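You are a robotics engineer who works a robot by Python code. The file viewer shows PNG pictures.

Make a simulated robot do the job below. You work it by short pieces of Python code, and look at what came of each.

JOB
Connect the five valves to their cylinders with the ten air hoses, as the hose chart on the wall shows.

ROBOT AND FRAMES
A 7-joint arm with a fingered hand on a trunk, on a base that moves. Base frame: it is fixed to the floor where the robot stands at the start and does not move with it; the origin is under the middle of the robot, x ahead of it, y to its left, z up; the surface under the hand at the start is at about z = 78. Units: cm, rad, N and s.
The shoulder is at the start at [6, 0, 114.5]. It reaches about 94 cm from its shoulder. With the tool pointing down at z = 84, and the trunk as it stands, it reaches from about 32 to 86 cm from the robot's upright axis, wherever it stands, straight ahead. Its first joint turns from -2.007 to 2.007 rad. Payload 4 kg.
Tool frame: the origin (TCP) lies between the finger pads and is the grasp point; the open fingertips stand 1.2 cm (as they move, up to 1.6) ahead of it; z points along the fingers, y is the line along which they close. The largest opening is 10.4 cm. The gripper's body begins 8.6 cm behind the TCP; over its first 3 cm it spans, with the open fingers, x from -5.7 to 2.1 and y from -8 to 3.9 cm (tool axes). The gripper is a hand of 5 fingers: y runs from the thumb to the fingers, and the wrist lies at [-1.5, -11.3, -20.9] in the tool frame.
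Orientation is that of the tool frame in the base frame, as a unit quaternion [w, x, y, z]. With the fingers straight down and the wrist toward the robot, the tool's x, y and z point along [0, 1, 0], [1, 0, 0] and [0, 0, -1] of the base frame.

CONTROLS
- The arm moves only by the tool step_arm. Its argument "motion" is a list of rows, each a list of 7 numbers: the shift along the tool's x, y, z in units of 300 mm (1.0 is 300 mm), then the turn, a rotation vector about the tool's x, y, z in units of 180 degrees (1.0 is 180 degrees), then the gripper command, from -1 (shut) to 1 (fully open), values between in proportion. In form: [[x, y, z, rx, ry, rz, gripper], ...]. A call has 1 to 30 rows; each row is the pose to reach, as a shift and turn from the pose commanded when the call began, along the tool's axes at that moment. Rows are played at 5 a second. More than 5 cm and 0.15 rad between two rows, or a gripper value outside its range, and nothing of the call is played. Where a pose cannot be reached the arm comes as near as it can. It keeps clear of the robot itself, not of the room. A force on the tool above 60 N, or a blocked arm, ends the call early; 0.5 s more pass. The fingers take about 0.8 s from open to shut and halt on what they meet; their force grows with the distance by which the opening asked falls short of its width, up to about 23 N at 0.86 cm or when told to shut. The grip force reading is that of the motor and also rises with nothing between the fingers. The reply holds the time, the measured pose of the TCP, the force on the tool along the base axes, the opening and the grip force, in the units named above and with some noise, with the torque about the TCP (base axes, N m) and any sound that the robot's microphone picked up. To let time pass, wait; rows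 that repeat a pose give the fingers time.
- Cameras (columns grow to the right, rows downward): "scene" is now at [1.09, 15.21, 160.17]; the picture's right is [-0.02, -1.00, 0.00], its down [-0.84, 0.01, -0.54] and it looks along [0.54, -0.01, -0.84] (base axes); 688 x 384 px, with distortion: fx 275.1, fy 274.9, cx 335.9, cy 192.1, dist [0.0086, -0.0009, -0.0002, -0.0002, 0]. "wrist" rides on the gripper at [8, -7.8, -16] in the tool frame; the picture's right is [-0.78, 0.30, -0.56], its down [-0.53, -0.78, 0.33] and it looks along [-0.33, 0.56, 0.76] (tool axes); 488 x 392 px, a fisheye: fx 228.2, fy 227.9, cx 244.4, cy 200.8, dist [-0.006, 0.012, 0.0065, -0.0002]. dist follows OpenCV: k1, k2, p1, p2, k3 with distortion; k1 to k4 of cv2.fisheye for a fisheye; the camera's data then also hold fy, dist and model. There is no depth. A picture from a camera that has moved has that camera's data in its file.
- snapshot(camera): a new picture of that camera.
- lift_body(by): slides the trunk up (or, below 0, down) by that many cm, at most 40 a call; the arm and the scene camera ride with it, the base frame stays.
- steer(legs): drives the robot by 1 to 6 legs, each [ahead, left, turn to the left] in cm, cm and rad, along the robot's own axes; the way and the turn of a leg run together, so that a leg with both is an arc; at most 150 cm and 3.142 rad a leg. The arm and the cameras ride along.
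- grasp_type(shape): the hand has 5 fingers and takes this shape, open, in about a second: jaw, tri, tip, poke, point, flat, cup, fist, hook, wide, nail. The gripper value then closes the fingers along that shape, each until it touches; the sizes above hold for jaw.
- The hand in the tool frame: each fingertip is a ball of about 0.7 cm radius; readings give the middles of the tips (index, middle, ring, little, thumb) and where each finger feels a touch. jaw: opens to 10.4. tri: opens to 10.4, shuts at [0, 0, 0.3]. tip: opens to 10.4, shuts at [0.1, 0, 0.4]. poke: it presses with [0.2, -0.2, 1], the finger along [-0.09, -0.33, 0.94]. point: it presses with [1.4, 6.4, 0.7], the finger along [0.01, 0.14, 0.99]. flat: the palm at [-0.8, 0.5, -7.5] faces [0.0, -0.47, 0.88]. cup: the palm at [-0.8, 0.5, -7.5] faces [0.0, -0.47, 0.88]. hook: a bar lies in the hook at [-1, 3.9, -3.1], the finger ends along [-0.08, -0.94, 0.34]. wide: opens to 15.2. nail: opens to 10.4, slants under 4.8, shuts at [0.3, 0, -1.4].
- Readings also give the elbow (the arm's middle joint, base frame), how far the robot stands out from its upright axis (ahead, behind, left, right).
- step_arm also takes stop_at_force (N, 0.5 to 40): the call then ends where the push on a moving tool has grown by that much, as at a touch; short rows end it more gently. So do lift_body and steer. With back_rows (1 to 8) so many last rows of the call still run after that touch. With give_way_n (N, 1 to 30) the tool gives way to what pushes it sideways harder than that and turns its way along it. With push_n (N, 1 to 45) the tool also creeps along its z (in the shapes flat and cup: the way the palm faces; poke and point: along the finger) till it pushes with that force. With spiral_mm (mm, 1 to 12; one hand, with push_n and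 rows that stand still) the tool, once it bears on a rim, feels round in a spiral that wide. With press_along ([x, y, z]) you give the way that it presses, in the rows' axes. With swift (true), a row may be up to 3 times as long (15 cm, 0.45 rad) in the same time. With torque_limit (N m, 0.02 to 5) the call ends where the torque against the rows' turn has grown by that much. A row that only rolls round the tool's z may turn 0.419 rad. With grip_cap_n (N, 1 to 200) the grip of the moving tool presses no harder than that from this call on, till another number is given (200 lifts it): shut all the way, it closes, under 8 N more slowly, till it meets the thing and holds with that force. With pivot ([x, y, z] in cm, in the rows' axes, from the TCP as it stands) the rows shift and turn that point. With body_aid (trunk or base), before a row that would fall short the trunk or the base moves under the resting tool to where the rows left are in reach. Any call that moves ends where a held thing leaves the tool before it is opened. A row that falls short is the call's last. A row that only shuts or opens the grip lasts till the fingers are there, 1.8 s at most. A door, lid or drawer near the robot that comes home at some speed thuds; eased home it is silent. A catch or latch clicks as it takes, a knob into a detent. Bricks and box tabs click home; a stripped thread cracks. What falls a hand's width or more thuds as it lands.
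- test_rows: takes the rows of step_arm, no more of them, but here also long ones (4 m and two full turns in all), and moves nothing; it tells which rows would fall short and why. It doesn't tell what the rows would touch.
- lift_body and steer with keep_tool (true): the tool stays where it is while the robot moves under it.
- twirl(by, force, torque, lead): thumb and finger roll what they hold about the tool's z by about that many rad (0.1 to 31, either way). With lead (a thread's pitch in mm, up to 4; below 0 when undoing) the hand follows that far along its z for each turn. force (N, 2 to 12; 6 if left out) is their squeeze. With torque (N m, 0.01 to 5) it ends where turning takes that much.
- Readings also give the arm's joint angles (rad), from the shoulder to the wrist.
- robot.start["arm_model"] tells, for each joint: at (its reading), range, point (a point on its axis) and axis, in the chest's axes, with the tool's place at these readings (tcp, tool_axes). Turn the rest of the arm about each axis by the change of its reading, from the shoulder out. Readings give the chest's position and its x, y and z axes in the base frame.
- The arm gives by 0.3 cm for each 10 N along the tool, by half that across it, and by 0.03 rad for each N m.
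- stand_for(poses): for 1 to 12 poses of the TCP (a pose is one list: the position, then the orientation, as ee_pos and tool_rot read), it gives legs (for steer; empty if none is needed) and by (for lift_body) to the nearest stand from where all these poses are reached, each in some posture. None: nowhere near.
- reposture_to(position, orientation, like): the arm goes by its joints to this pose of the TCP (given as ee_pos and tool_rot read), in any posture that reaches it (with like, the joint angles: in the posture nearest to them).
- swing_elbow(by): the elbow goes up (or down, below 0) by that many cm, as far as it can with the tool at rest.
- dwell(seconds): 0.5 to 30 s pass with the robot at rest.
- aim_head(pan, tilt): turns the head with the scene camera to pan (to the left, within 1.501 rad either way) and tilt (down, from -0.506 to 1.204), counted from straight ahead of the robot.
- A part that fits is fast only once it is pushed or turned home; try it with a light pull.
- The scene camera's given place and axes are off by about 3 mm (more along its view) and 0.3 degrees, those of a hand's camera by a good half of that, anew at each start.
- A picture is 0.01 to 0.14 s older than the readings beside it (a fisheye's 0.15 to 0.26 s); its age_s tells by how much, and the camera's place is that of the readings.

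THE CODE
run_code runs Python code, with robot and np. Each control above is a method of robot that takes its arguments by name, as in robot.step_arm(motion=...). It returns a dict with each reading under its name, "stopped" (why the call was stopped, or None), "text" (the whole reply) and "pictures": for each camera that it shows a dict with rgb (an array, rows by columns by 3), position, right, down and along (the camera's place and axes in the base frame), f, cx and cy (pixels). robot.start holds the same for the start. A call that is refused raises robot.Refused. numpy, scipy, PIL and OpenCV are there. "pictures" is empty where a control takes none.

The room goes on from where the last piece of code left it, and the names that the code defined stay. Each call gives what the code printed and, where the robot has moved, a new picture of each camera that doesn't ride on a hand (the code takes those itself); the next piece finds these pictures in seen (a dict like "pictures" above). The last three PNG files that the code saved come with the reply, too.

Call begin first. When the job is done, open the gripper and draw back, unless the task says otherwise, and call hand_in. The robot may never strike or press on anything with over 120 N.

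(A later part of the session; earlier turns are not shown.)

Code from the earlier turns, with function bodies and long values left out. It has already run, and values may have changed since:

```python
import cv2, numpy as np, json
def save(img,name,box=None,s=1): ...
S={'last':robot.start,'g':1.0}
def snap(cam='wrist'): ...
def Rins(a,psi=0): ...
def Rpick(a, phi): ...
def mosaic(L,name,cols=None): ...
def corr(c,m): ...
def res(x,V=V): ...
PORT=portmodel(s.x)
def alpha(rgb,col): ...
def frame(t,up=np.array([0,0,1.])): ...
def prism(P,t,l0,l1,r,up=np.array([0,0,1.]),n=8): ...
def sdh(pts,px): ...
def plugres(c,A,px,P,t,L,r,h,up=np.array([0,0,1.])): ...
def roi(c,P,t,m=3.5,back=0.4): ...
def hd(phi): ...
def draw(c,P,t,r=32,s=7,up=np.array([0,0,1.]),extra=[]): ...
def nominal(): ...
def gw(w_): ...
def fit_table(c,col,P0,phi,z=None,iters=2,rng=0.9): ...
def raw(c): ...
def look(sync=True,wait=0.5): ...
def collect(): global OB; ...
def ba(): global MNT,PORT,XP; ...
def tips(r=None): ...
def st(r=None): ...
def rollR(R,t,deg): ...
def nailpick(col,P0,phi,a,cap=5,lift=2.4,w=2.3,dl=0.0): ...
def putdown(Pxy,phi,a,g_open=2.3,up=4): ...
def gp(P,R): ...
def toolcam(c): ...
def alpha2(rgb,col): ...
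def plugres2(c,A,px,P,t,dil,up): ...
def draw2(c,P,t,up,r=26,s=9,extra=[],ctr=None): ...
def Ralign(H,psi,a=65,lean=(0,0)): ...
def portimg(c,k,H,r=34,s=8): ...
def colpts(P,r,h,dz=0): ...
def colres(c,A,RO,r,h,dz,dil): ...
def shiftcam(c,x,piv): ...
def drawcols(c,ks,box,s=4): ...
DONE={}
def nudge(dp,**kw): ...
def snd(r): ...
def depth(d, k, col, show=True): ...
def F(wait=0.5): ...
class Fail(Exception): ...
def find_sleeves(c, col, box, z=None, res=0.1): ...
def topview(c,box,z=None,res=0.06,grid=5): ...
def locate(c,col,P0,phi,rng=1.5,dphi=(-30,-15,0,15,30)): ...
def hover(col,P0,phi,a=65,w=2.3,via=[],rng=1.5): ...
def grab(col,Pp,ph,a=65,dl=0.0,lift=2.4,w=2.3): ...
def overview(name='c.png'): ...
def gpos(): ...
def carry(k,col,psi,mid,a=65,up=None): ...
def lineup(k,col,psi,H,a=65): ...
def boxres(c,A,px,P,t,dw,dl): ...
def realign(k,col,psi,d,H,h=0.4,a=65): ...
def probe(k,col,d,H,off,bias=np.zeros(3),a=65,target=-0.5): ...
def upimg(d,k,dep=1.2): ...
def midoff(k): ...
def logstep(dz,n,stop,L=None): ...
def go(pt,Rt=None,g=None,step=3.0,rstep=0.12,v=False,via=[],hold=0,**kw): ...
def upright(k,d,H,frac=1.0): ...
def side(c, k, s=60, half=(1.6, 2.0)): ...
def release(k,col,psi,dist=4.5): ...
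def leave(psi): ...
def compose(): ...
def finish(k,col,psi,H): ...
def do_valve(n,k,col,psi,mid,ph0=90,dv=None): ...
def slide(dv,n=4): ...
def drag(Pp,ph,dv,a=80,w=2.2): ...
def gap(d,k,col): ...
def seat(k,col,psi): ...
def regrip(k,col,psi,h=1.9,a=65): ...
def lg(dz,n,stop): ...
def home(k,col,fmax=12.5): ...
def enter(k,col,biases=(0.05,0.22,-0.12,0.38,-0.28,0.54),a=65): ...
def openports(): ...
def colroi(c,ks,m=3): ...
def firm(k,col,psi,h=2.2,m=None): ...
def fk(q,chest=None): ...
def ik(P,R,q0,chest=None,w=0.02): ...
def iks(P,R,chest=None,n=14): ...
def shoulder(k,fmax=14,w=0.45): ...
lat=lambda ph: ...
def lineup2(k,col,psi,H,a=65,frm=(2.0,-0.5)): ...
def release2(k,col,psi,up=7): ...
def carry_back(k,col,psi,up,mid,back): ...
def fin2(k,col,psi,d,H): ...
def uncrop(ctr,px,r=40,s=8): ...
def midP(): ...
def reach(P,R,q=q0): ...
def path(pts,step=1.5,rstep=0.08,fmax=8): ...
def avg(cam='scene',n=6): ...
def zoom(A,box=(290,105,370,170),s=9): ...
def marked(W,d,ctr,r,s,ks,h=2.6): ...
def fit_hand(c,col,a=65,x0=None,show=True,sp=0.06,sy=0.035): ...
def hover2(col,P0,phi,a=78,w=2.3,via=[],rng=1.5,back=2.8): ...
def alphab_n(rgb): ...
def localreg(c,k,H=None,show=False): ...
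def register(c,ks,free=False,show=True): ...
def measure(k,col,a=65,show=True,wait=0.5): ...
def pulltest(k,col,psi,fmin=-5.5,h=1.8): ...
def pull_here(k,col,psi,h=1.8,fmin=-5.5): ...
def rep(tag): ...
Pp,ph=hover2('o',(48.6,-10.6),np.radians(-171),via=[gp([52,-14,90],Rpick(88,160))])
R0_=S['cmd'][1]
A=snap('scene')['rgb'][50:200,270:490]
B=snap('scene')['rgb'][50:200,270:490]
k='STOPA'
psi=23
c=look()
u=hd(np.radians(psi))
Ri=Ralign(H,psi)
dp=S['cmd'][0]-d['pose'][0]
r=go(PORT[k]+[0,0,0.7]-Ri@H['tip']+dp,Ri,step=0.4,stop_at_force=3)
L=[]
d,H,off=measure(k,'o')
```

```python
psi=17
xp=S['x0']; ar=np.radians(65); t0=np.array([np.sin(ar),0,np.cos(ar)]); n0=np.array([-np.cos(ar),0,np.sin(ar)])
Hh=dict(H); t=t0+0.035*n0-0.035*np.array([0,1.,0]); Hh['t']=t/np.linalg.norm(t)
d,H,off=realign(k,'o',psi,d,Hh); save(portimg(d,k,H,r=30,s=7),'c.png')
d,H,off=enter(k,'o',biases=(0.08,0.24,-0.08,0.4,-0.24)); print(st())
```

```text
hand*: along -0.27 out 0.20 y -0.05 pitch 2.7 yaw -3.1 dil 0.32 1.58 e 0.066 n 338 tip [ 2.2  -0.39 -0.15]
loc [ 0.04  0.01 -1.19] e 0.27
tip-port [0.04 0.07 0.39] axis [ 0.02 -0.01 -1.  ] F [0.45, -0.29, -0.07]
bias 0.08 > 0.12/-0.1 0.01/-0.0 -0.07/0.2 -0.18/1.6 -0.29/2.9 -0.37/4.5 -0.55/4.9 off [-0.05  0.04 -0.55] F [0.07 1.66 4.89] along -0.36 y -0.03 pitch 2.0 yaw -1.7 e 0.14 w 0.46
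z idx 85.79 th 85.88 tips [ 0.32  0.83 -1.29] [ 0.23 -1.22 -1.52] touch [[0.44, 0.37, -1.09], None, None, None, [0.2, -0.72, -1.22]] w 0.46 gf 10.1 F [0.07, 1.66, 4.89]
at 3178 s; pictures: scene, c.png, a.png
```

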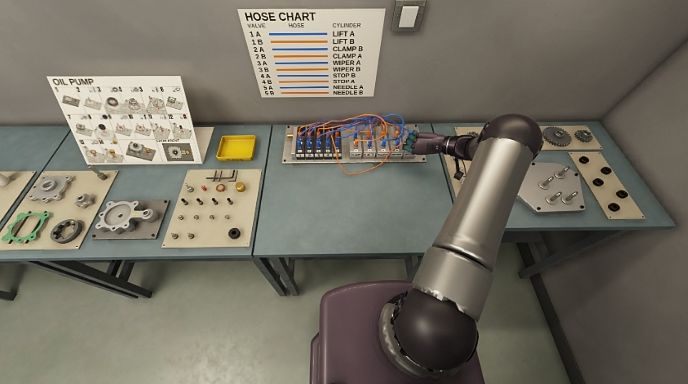

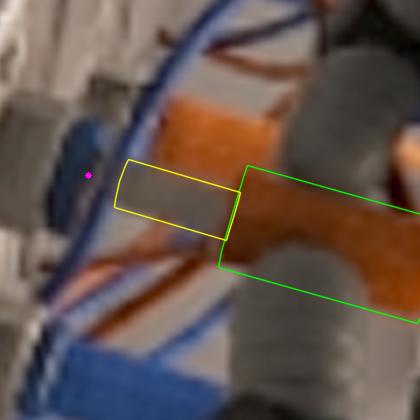

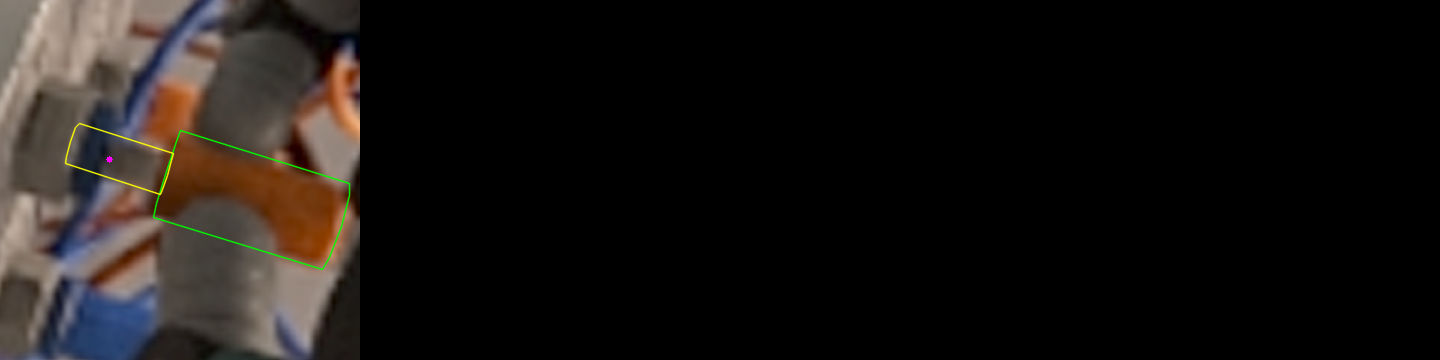

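```python
seat(k,'o',psi)
p,R=S['cmd']; r=go(p,R,g=gw(1.8),hold=3); robot.dwell(seconds=2); d,m=midoff(k); S['L'].append(side(d,k,70)); print(m,gap(d,k,'o'))
ok=pull_here(k,'o',psi); home(k,'o',13); d=release2(k,'o',psi,up=3); S['x0']=None; S['loc']=False
r=go(*gp([58,-17,94],S['cmd'][1]),step=1.0,stop_at_force=5); print(r['stopped']); c=look(); save(c['rgb'],'b.png',s=2); print(DONE)
```

```text
open: gap 0.5 mid [-0.4   0.08  2.05]
push 3.0 6.3 7.8 9.8 12.3 14.0 15.9 14.1* 16.3* [ 0.41  0.55 16.3 ] mid [0.05 0.12 1.14] gap 0.02 ['heard: snap']
pull 13.0 9.1 6.5 3.1 1.7/0.05 0.7/0.02 -0.2/0.02 -0.6/0.02 -1.6/0.08 -0.3/0.05 -2.1/0.02 -3.4/0.14 mid [ 0.11 -0.06  1.73] []
home -0.3 3.5 5.3 8.2 9.6 9.8 11.2 13.7 15.1 gap 0.08 mid [0.25 0.24 1.35]
[0.28 0.21 1.48] 0.04999999999999849
pull STOPA -7.6/-0.03/0.02 HOLDS
home -1.5 5.9 8.3 9.4 12.2 14.2 gap 0.02 mid [-0.15 -0.1   0.85]
final gap 0.02
None
{'5B': 'o', '5A': 'b', '4B': 'o', '4A': 'b', '3B': 'o', '3A': 'b', '2B': 'o', '2A': 'b', '1B': 'o', '1A': 'b', 'CLAMPB': 'b', 'LIFTB': 'o', 'NEEDLEB': 'o', 'WIPERB': 'o', 'STOPB': 'b', 'NEEDLEA': 'b', 'WIPERA': 'b', 'LIFTA': 'b', 'CLAMPA': 'o', 'STOPA': 'o'}
at 3263 s; pictures: scene, b.png
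```

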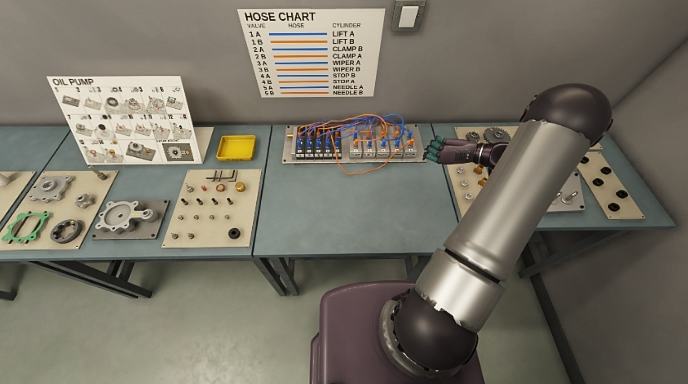

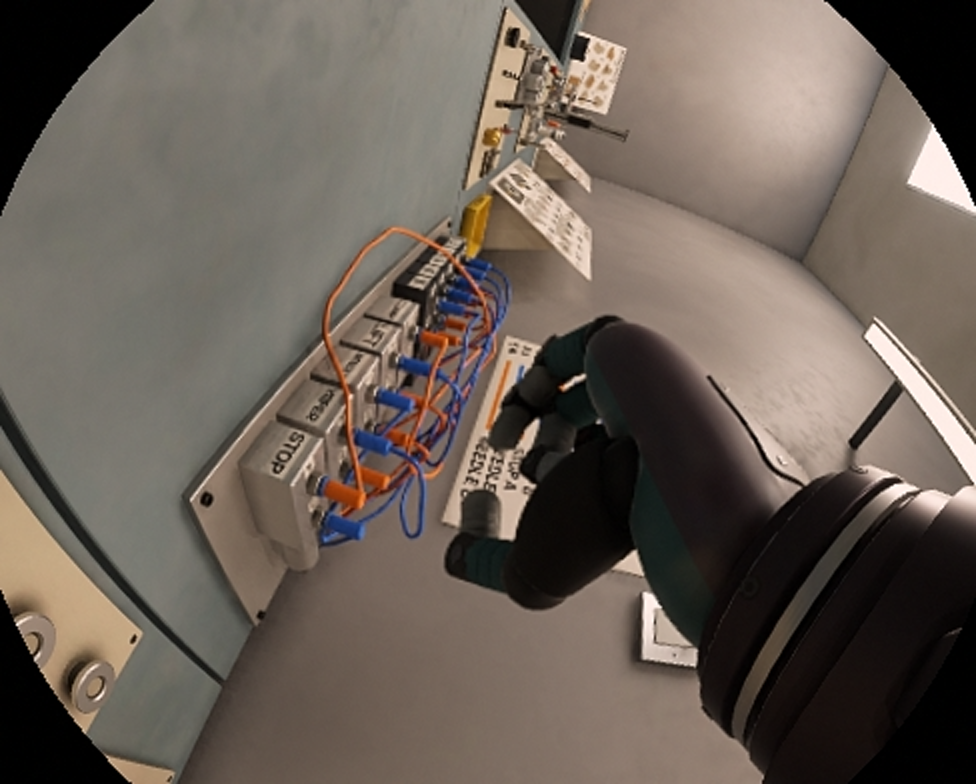

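```python
V={}
def view(P,R,name):
    r=go(*gp(P,R),step=2.0,rstep=0.08)
    if r['stopped']: raise Fail(name)
    c=look(wait=0.8); c['rgb']=np.clip(avg('wrist',6),0,255).astype(np.uint8); d=register(c,openports(),show=False); V[name]=d; print(name,d['position'],d.get('reg',np.zeros(3))[:3],r['wrist_force'],r['elbow']); return d
d=view([62,-17,88],Rins(68,10),'r')
d=view([59,-6,91],Rins(76,-15),'m')
def sheet(d,ks,s=55): return np.hstack([side(d,k,s,(1.2,2)) for k in ks])
cy=[n+x for n in('CLAMP','LIFT','NEEDLE','WIPER','STOP') for x in 'AB']; va=[f'{i}{x}' for i in range(1,6) for x in 'AB']
save(np.vstack([sheet(V['r'],cy),sheet(V['m'],cy)]),'a.png'); save(V['m']['rgb'],'b.png',s=2)
```

```text
r [ 46.95 -27.81  86.4 ] [-0.02  0.06  0.04] [-0.7, 0.7, 0.1] [31.94, -19.75, 126.85]
m [41.35 -9.54 86.95] [-0.    0.02  0.02] [-0.3, -0.1, 0.0] [31.3, -16.37, 131.45]
at 3268 s; pictures: scene, a.png, b.png
```

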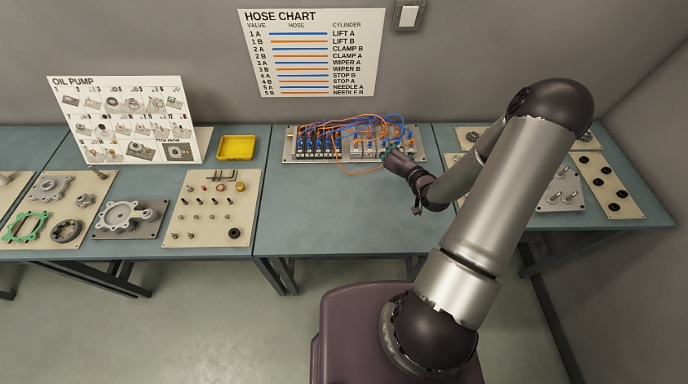

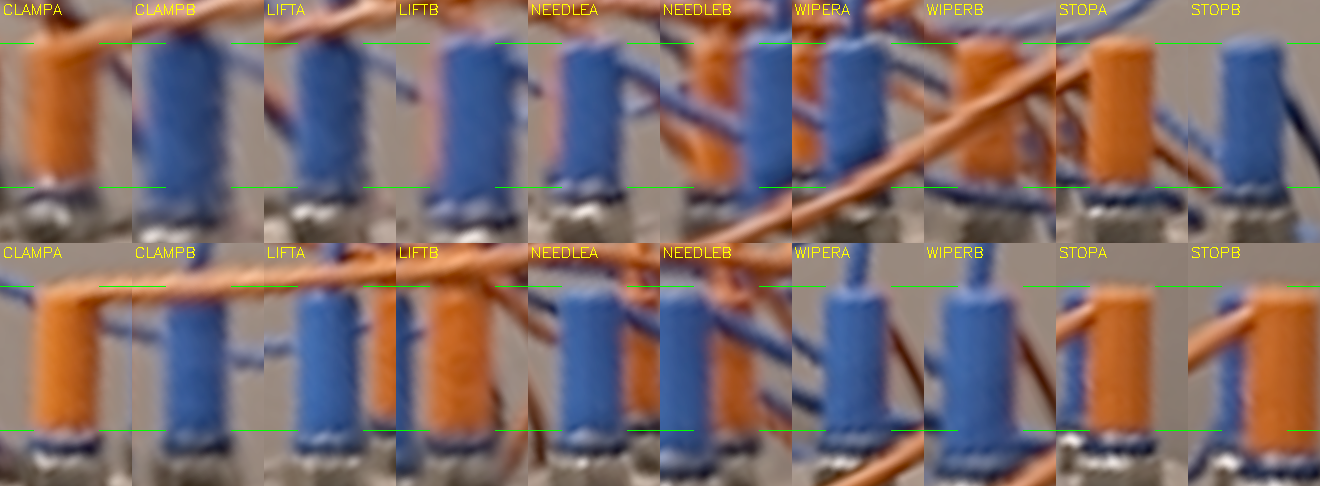

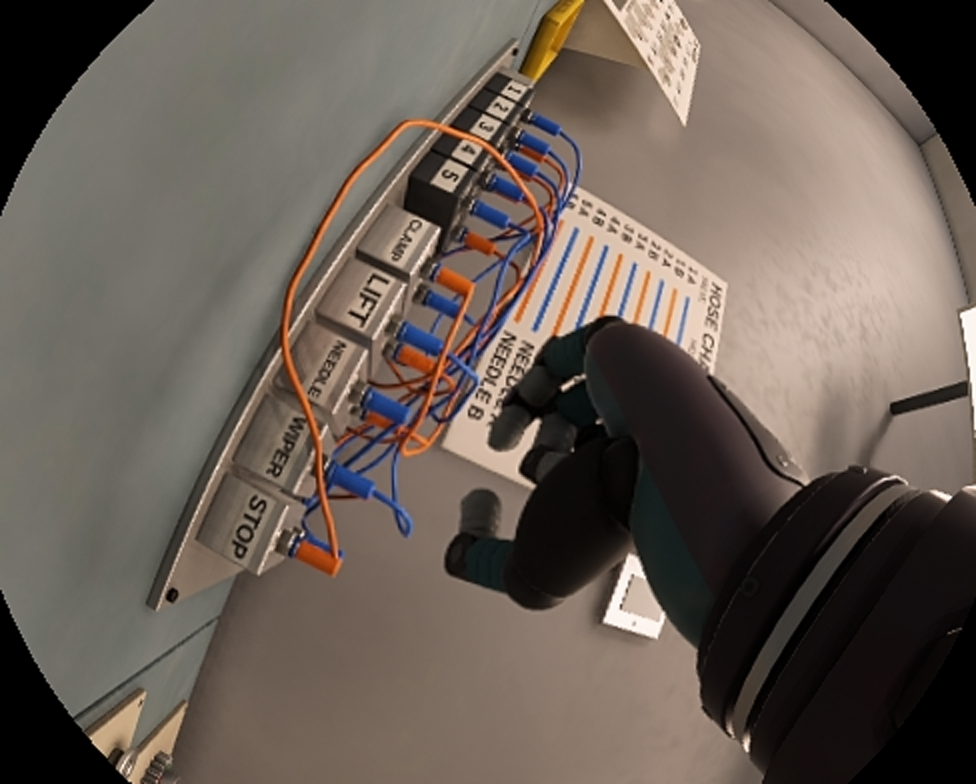

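```python
view([57,8,93],Rins(76,-5),'t')
view([61,22,90],Rins(74,0),'v1')
view([61,29,90],Rins(74,-15),'v2')
view([61,33,90],Rins(74,-35),'v3')
save(np.vstack([sheet(V[n],va) for n in('t','v1','v2','v3')]),'a.png'); save(V['v2']['rgb'],'b.png',s=2)
for n in('v1','v2','v3'): print(n,{k:round(gap(V[n],k,DONE[k]),2) for k in va})
```

```text
t [40.19  1.4  88.94] [-0.   -0.02  0.02] [0.7, -0.9, -0.6] [32.99, -11.35, 132.73]
v1 [44.56 13.87 86.75] [ 0.09 -0.12 -0.03] [0.4, 0.1, 0.2] [37.34, -3.65, 128.62]
v2 [43.24 25.23 86.47] [ 0.01 -0.01  0.02] [0.4, -0.2, -0.5] [37.9, 4.23, 127.06]
v3 [43.06 35.64 86.57] [-0.02 -0.1   0.03] [1.0, -0.2, 0.1] [37.78, 11.31, 123.84]
v1 {'1A': 0.02, '1B': 0.02, '2A': 0.02, '2B': 0.02, '3A': 0.02, '3B': 0.02, '4A': 0.02, '4B': 9.0, '5A': 0.02, '5B': 9.0}
v2 {'1A': 0.02, '1B': 9.0, '2A': 0.02, '2B': 9.0, '3A': 0.02, '3B': 0.02, '4A': 0.02, '4B': 0.02, '5A': 0.02, '5B': 0.02}
v3 {'1A': 0.02, '1B': 0.02, '2A': 0.02, '2B': 0.02, '3A': 0.02, '3B': 0.02, '4A': 0.02, '4B': 0.05, '5A': 0.02, '5B': 9.0}
at 3279 s; pictures: scene, a.png, b.png
```

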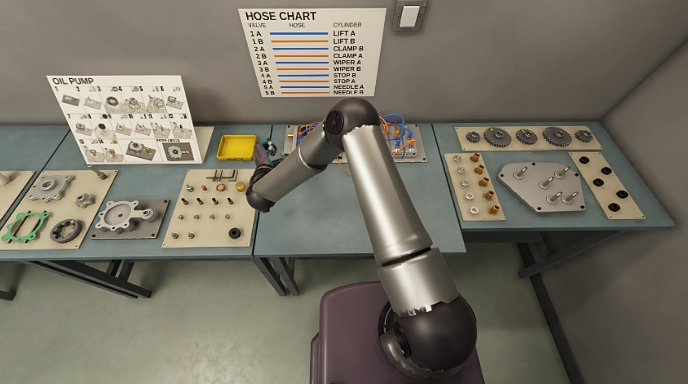

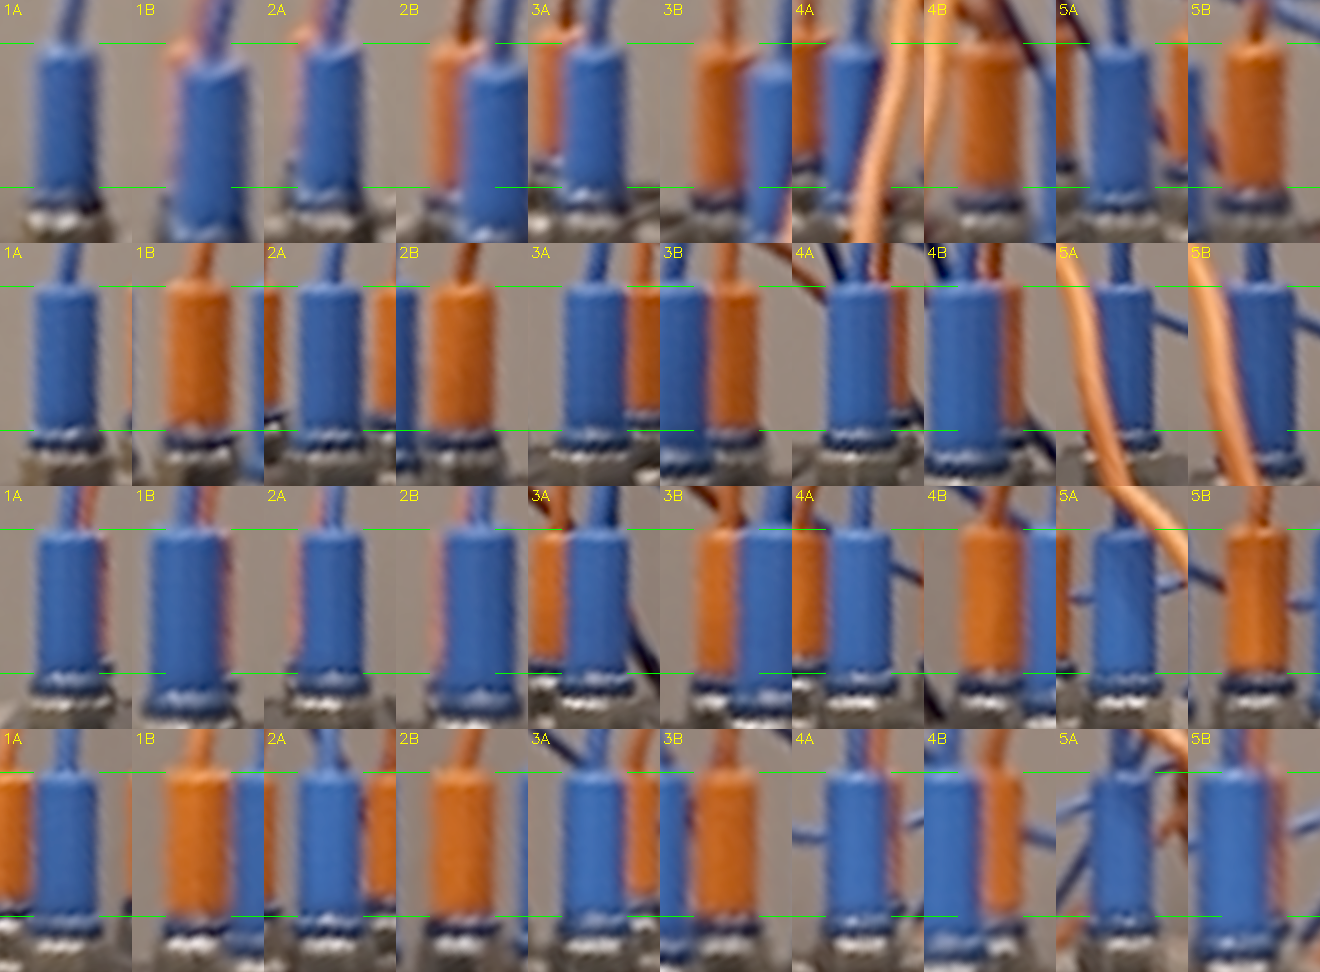

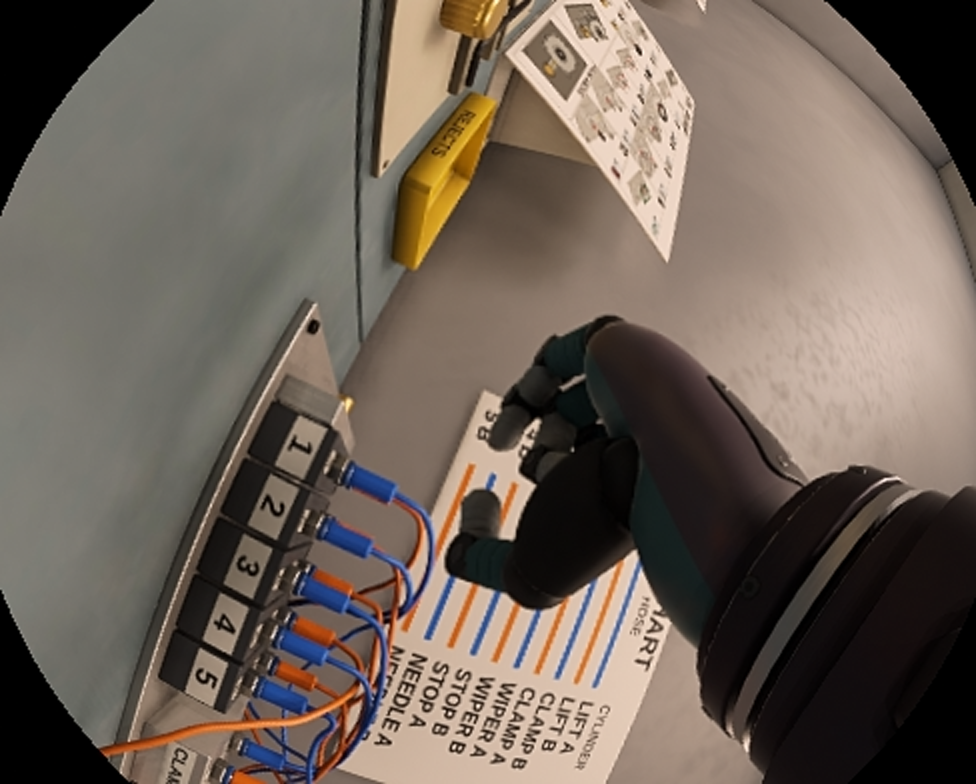

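```python
r=go(*gp([48,18,102],Rins(50,-15)),step=2,rstep=0.08); print(r['stopped'])
r=go(*gp([42,-14,108],Rins(30,-10)),g=1,step=2.5,rstep=0.08,hold=4); print(r['stopped'],r['width'],r['elbow'],r['ee_pos'])
robot.dwell(seconds=5)
A=np.clip(avg('scene',4),0,255).astype(np.uint8); B=robot.start['pictures']['scene']['rgb']
save(np.vstack([B[:290],A[:290]]),'a.png',s=1.9); overview('c.png');
```

```text
None
None 10.42 [-1.69, -25.52, 136.28] [42.65, -14.18, 106.75]
at 3291 s; pictures: scene, a.png, c.png
```

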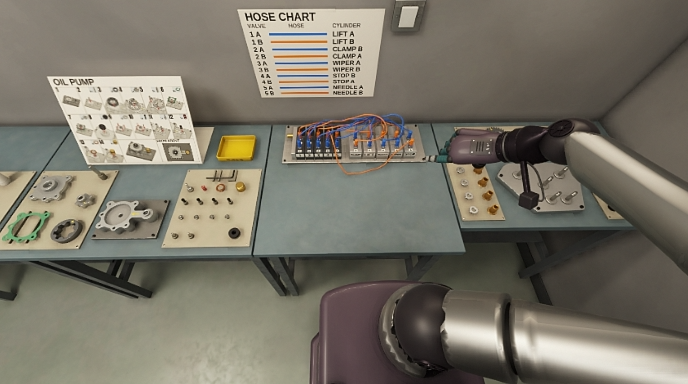

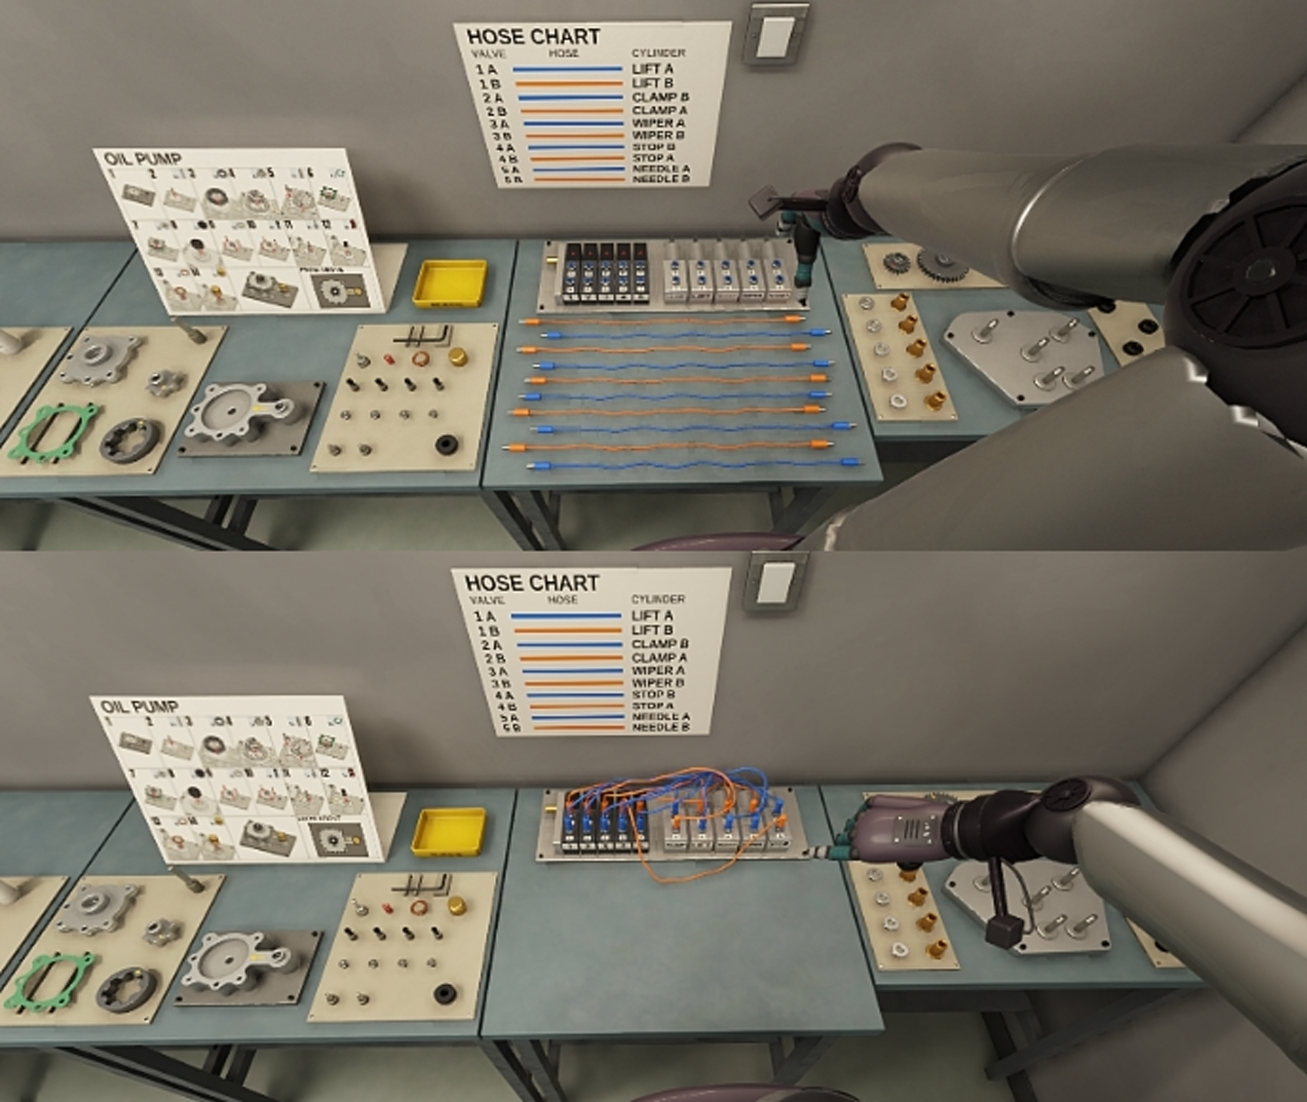

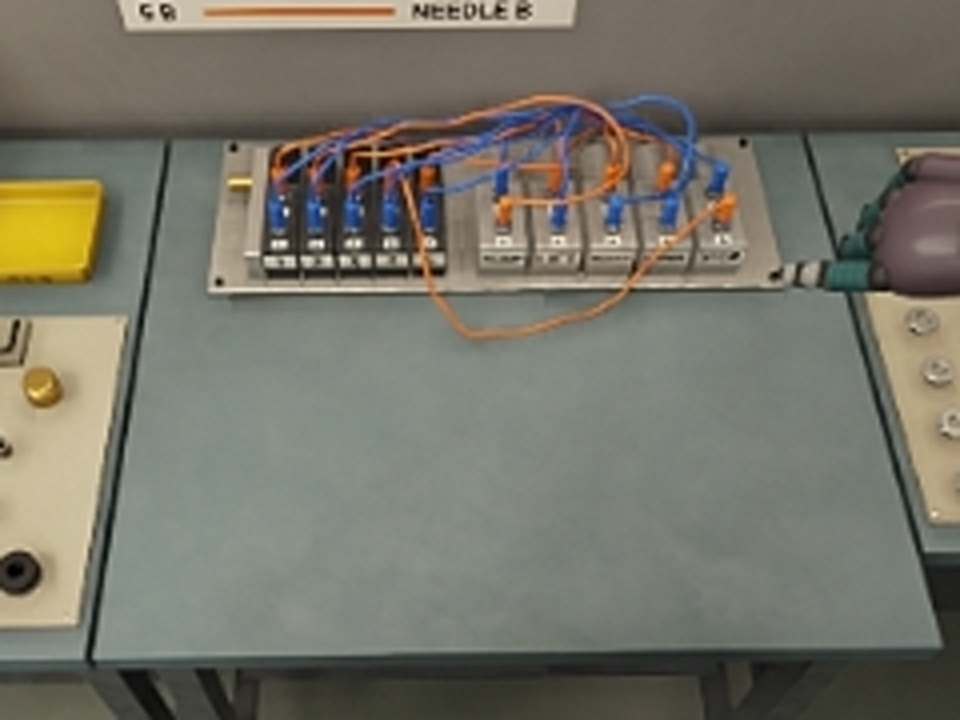

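Request:
hand_in()

```text
Handed in.
```

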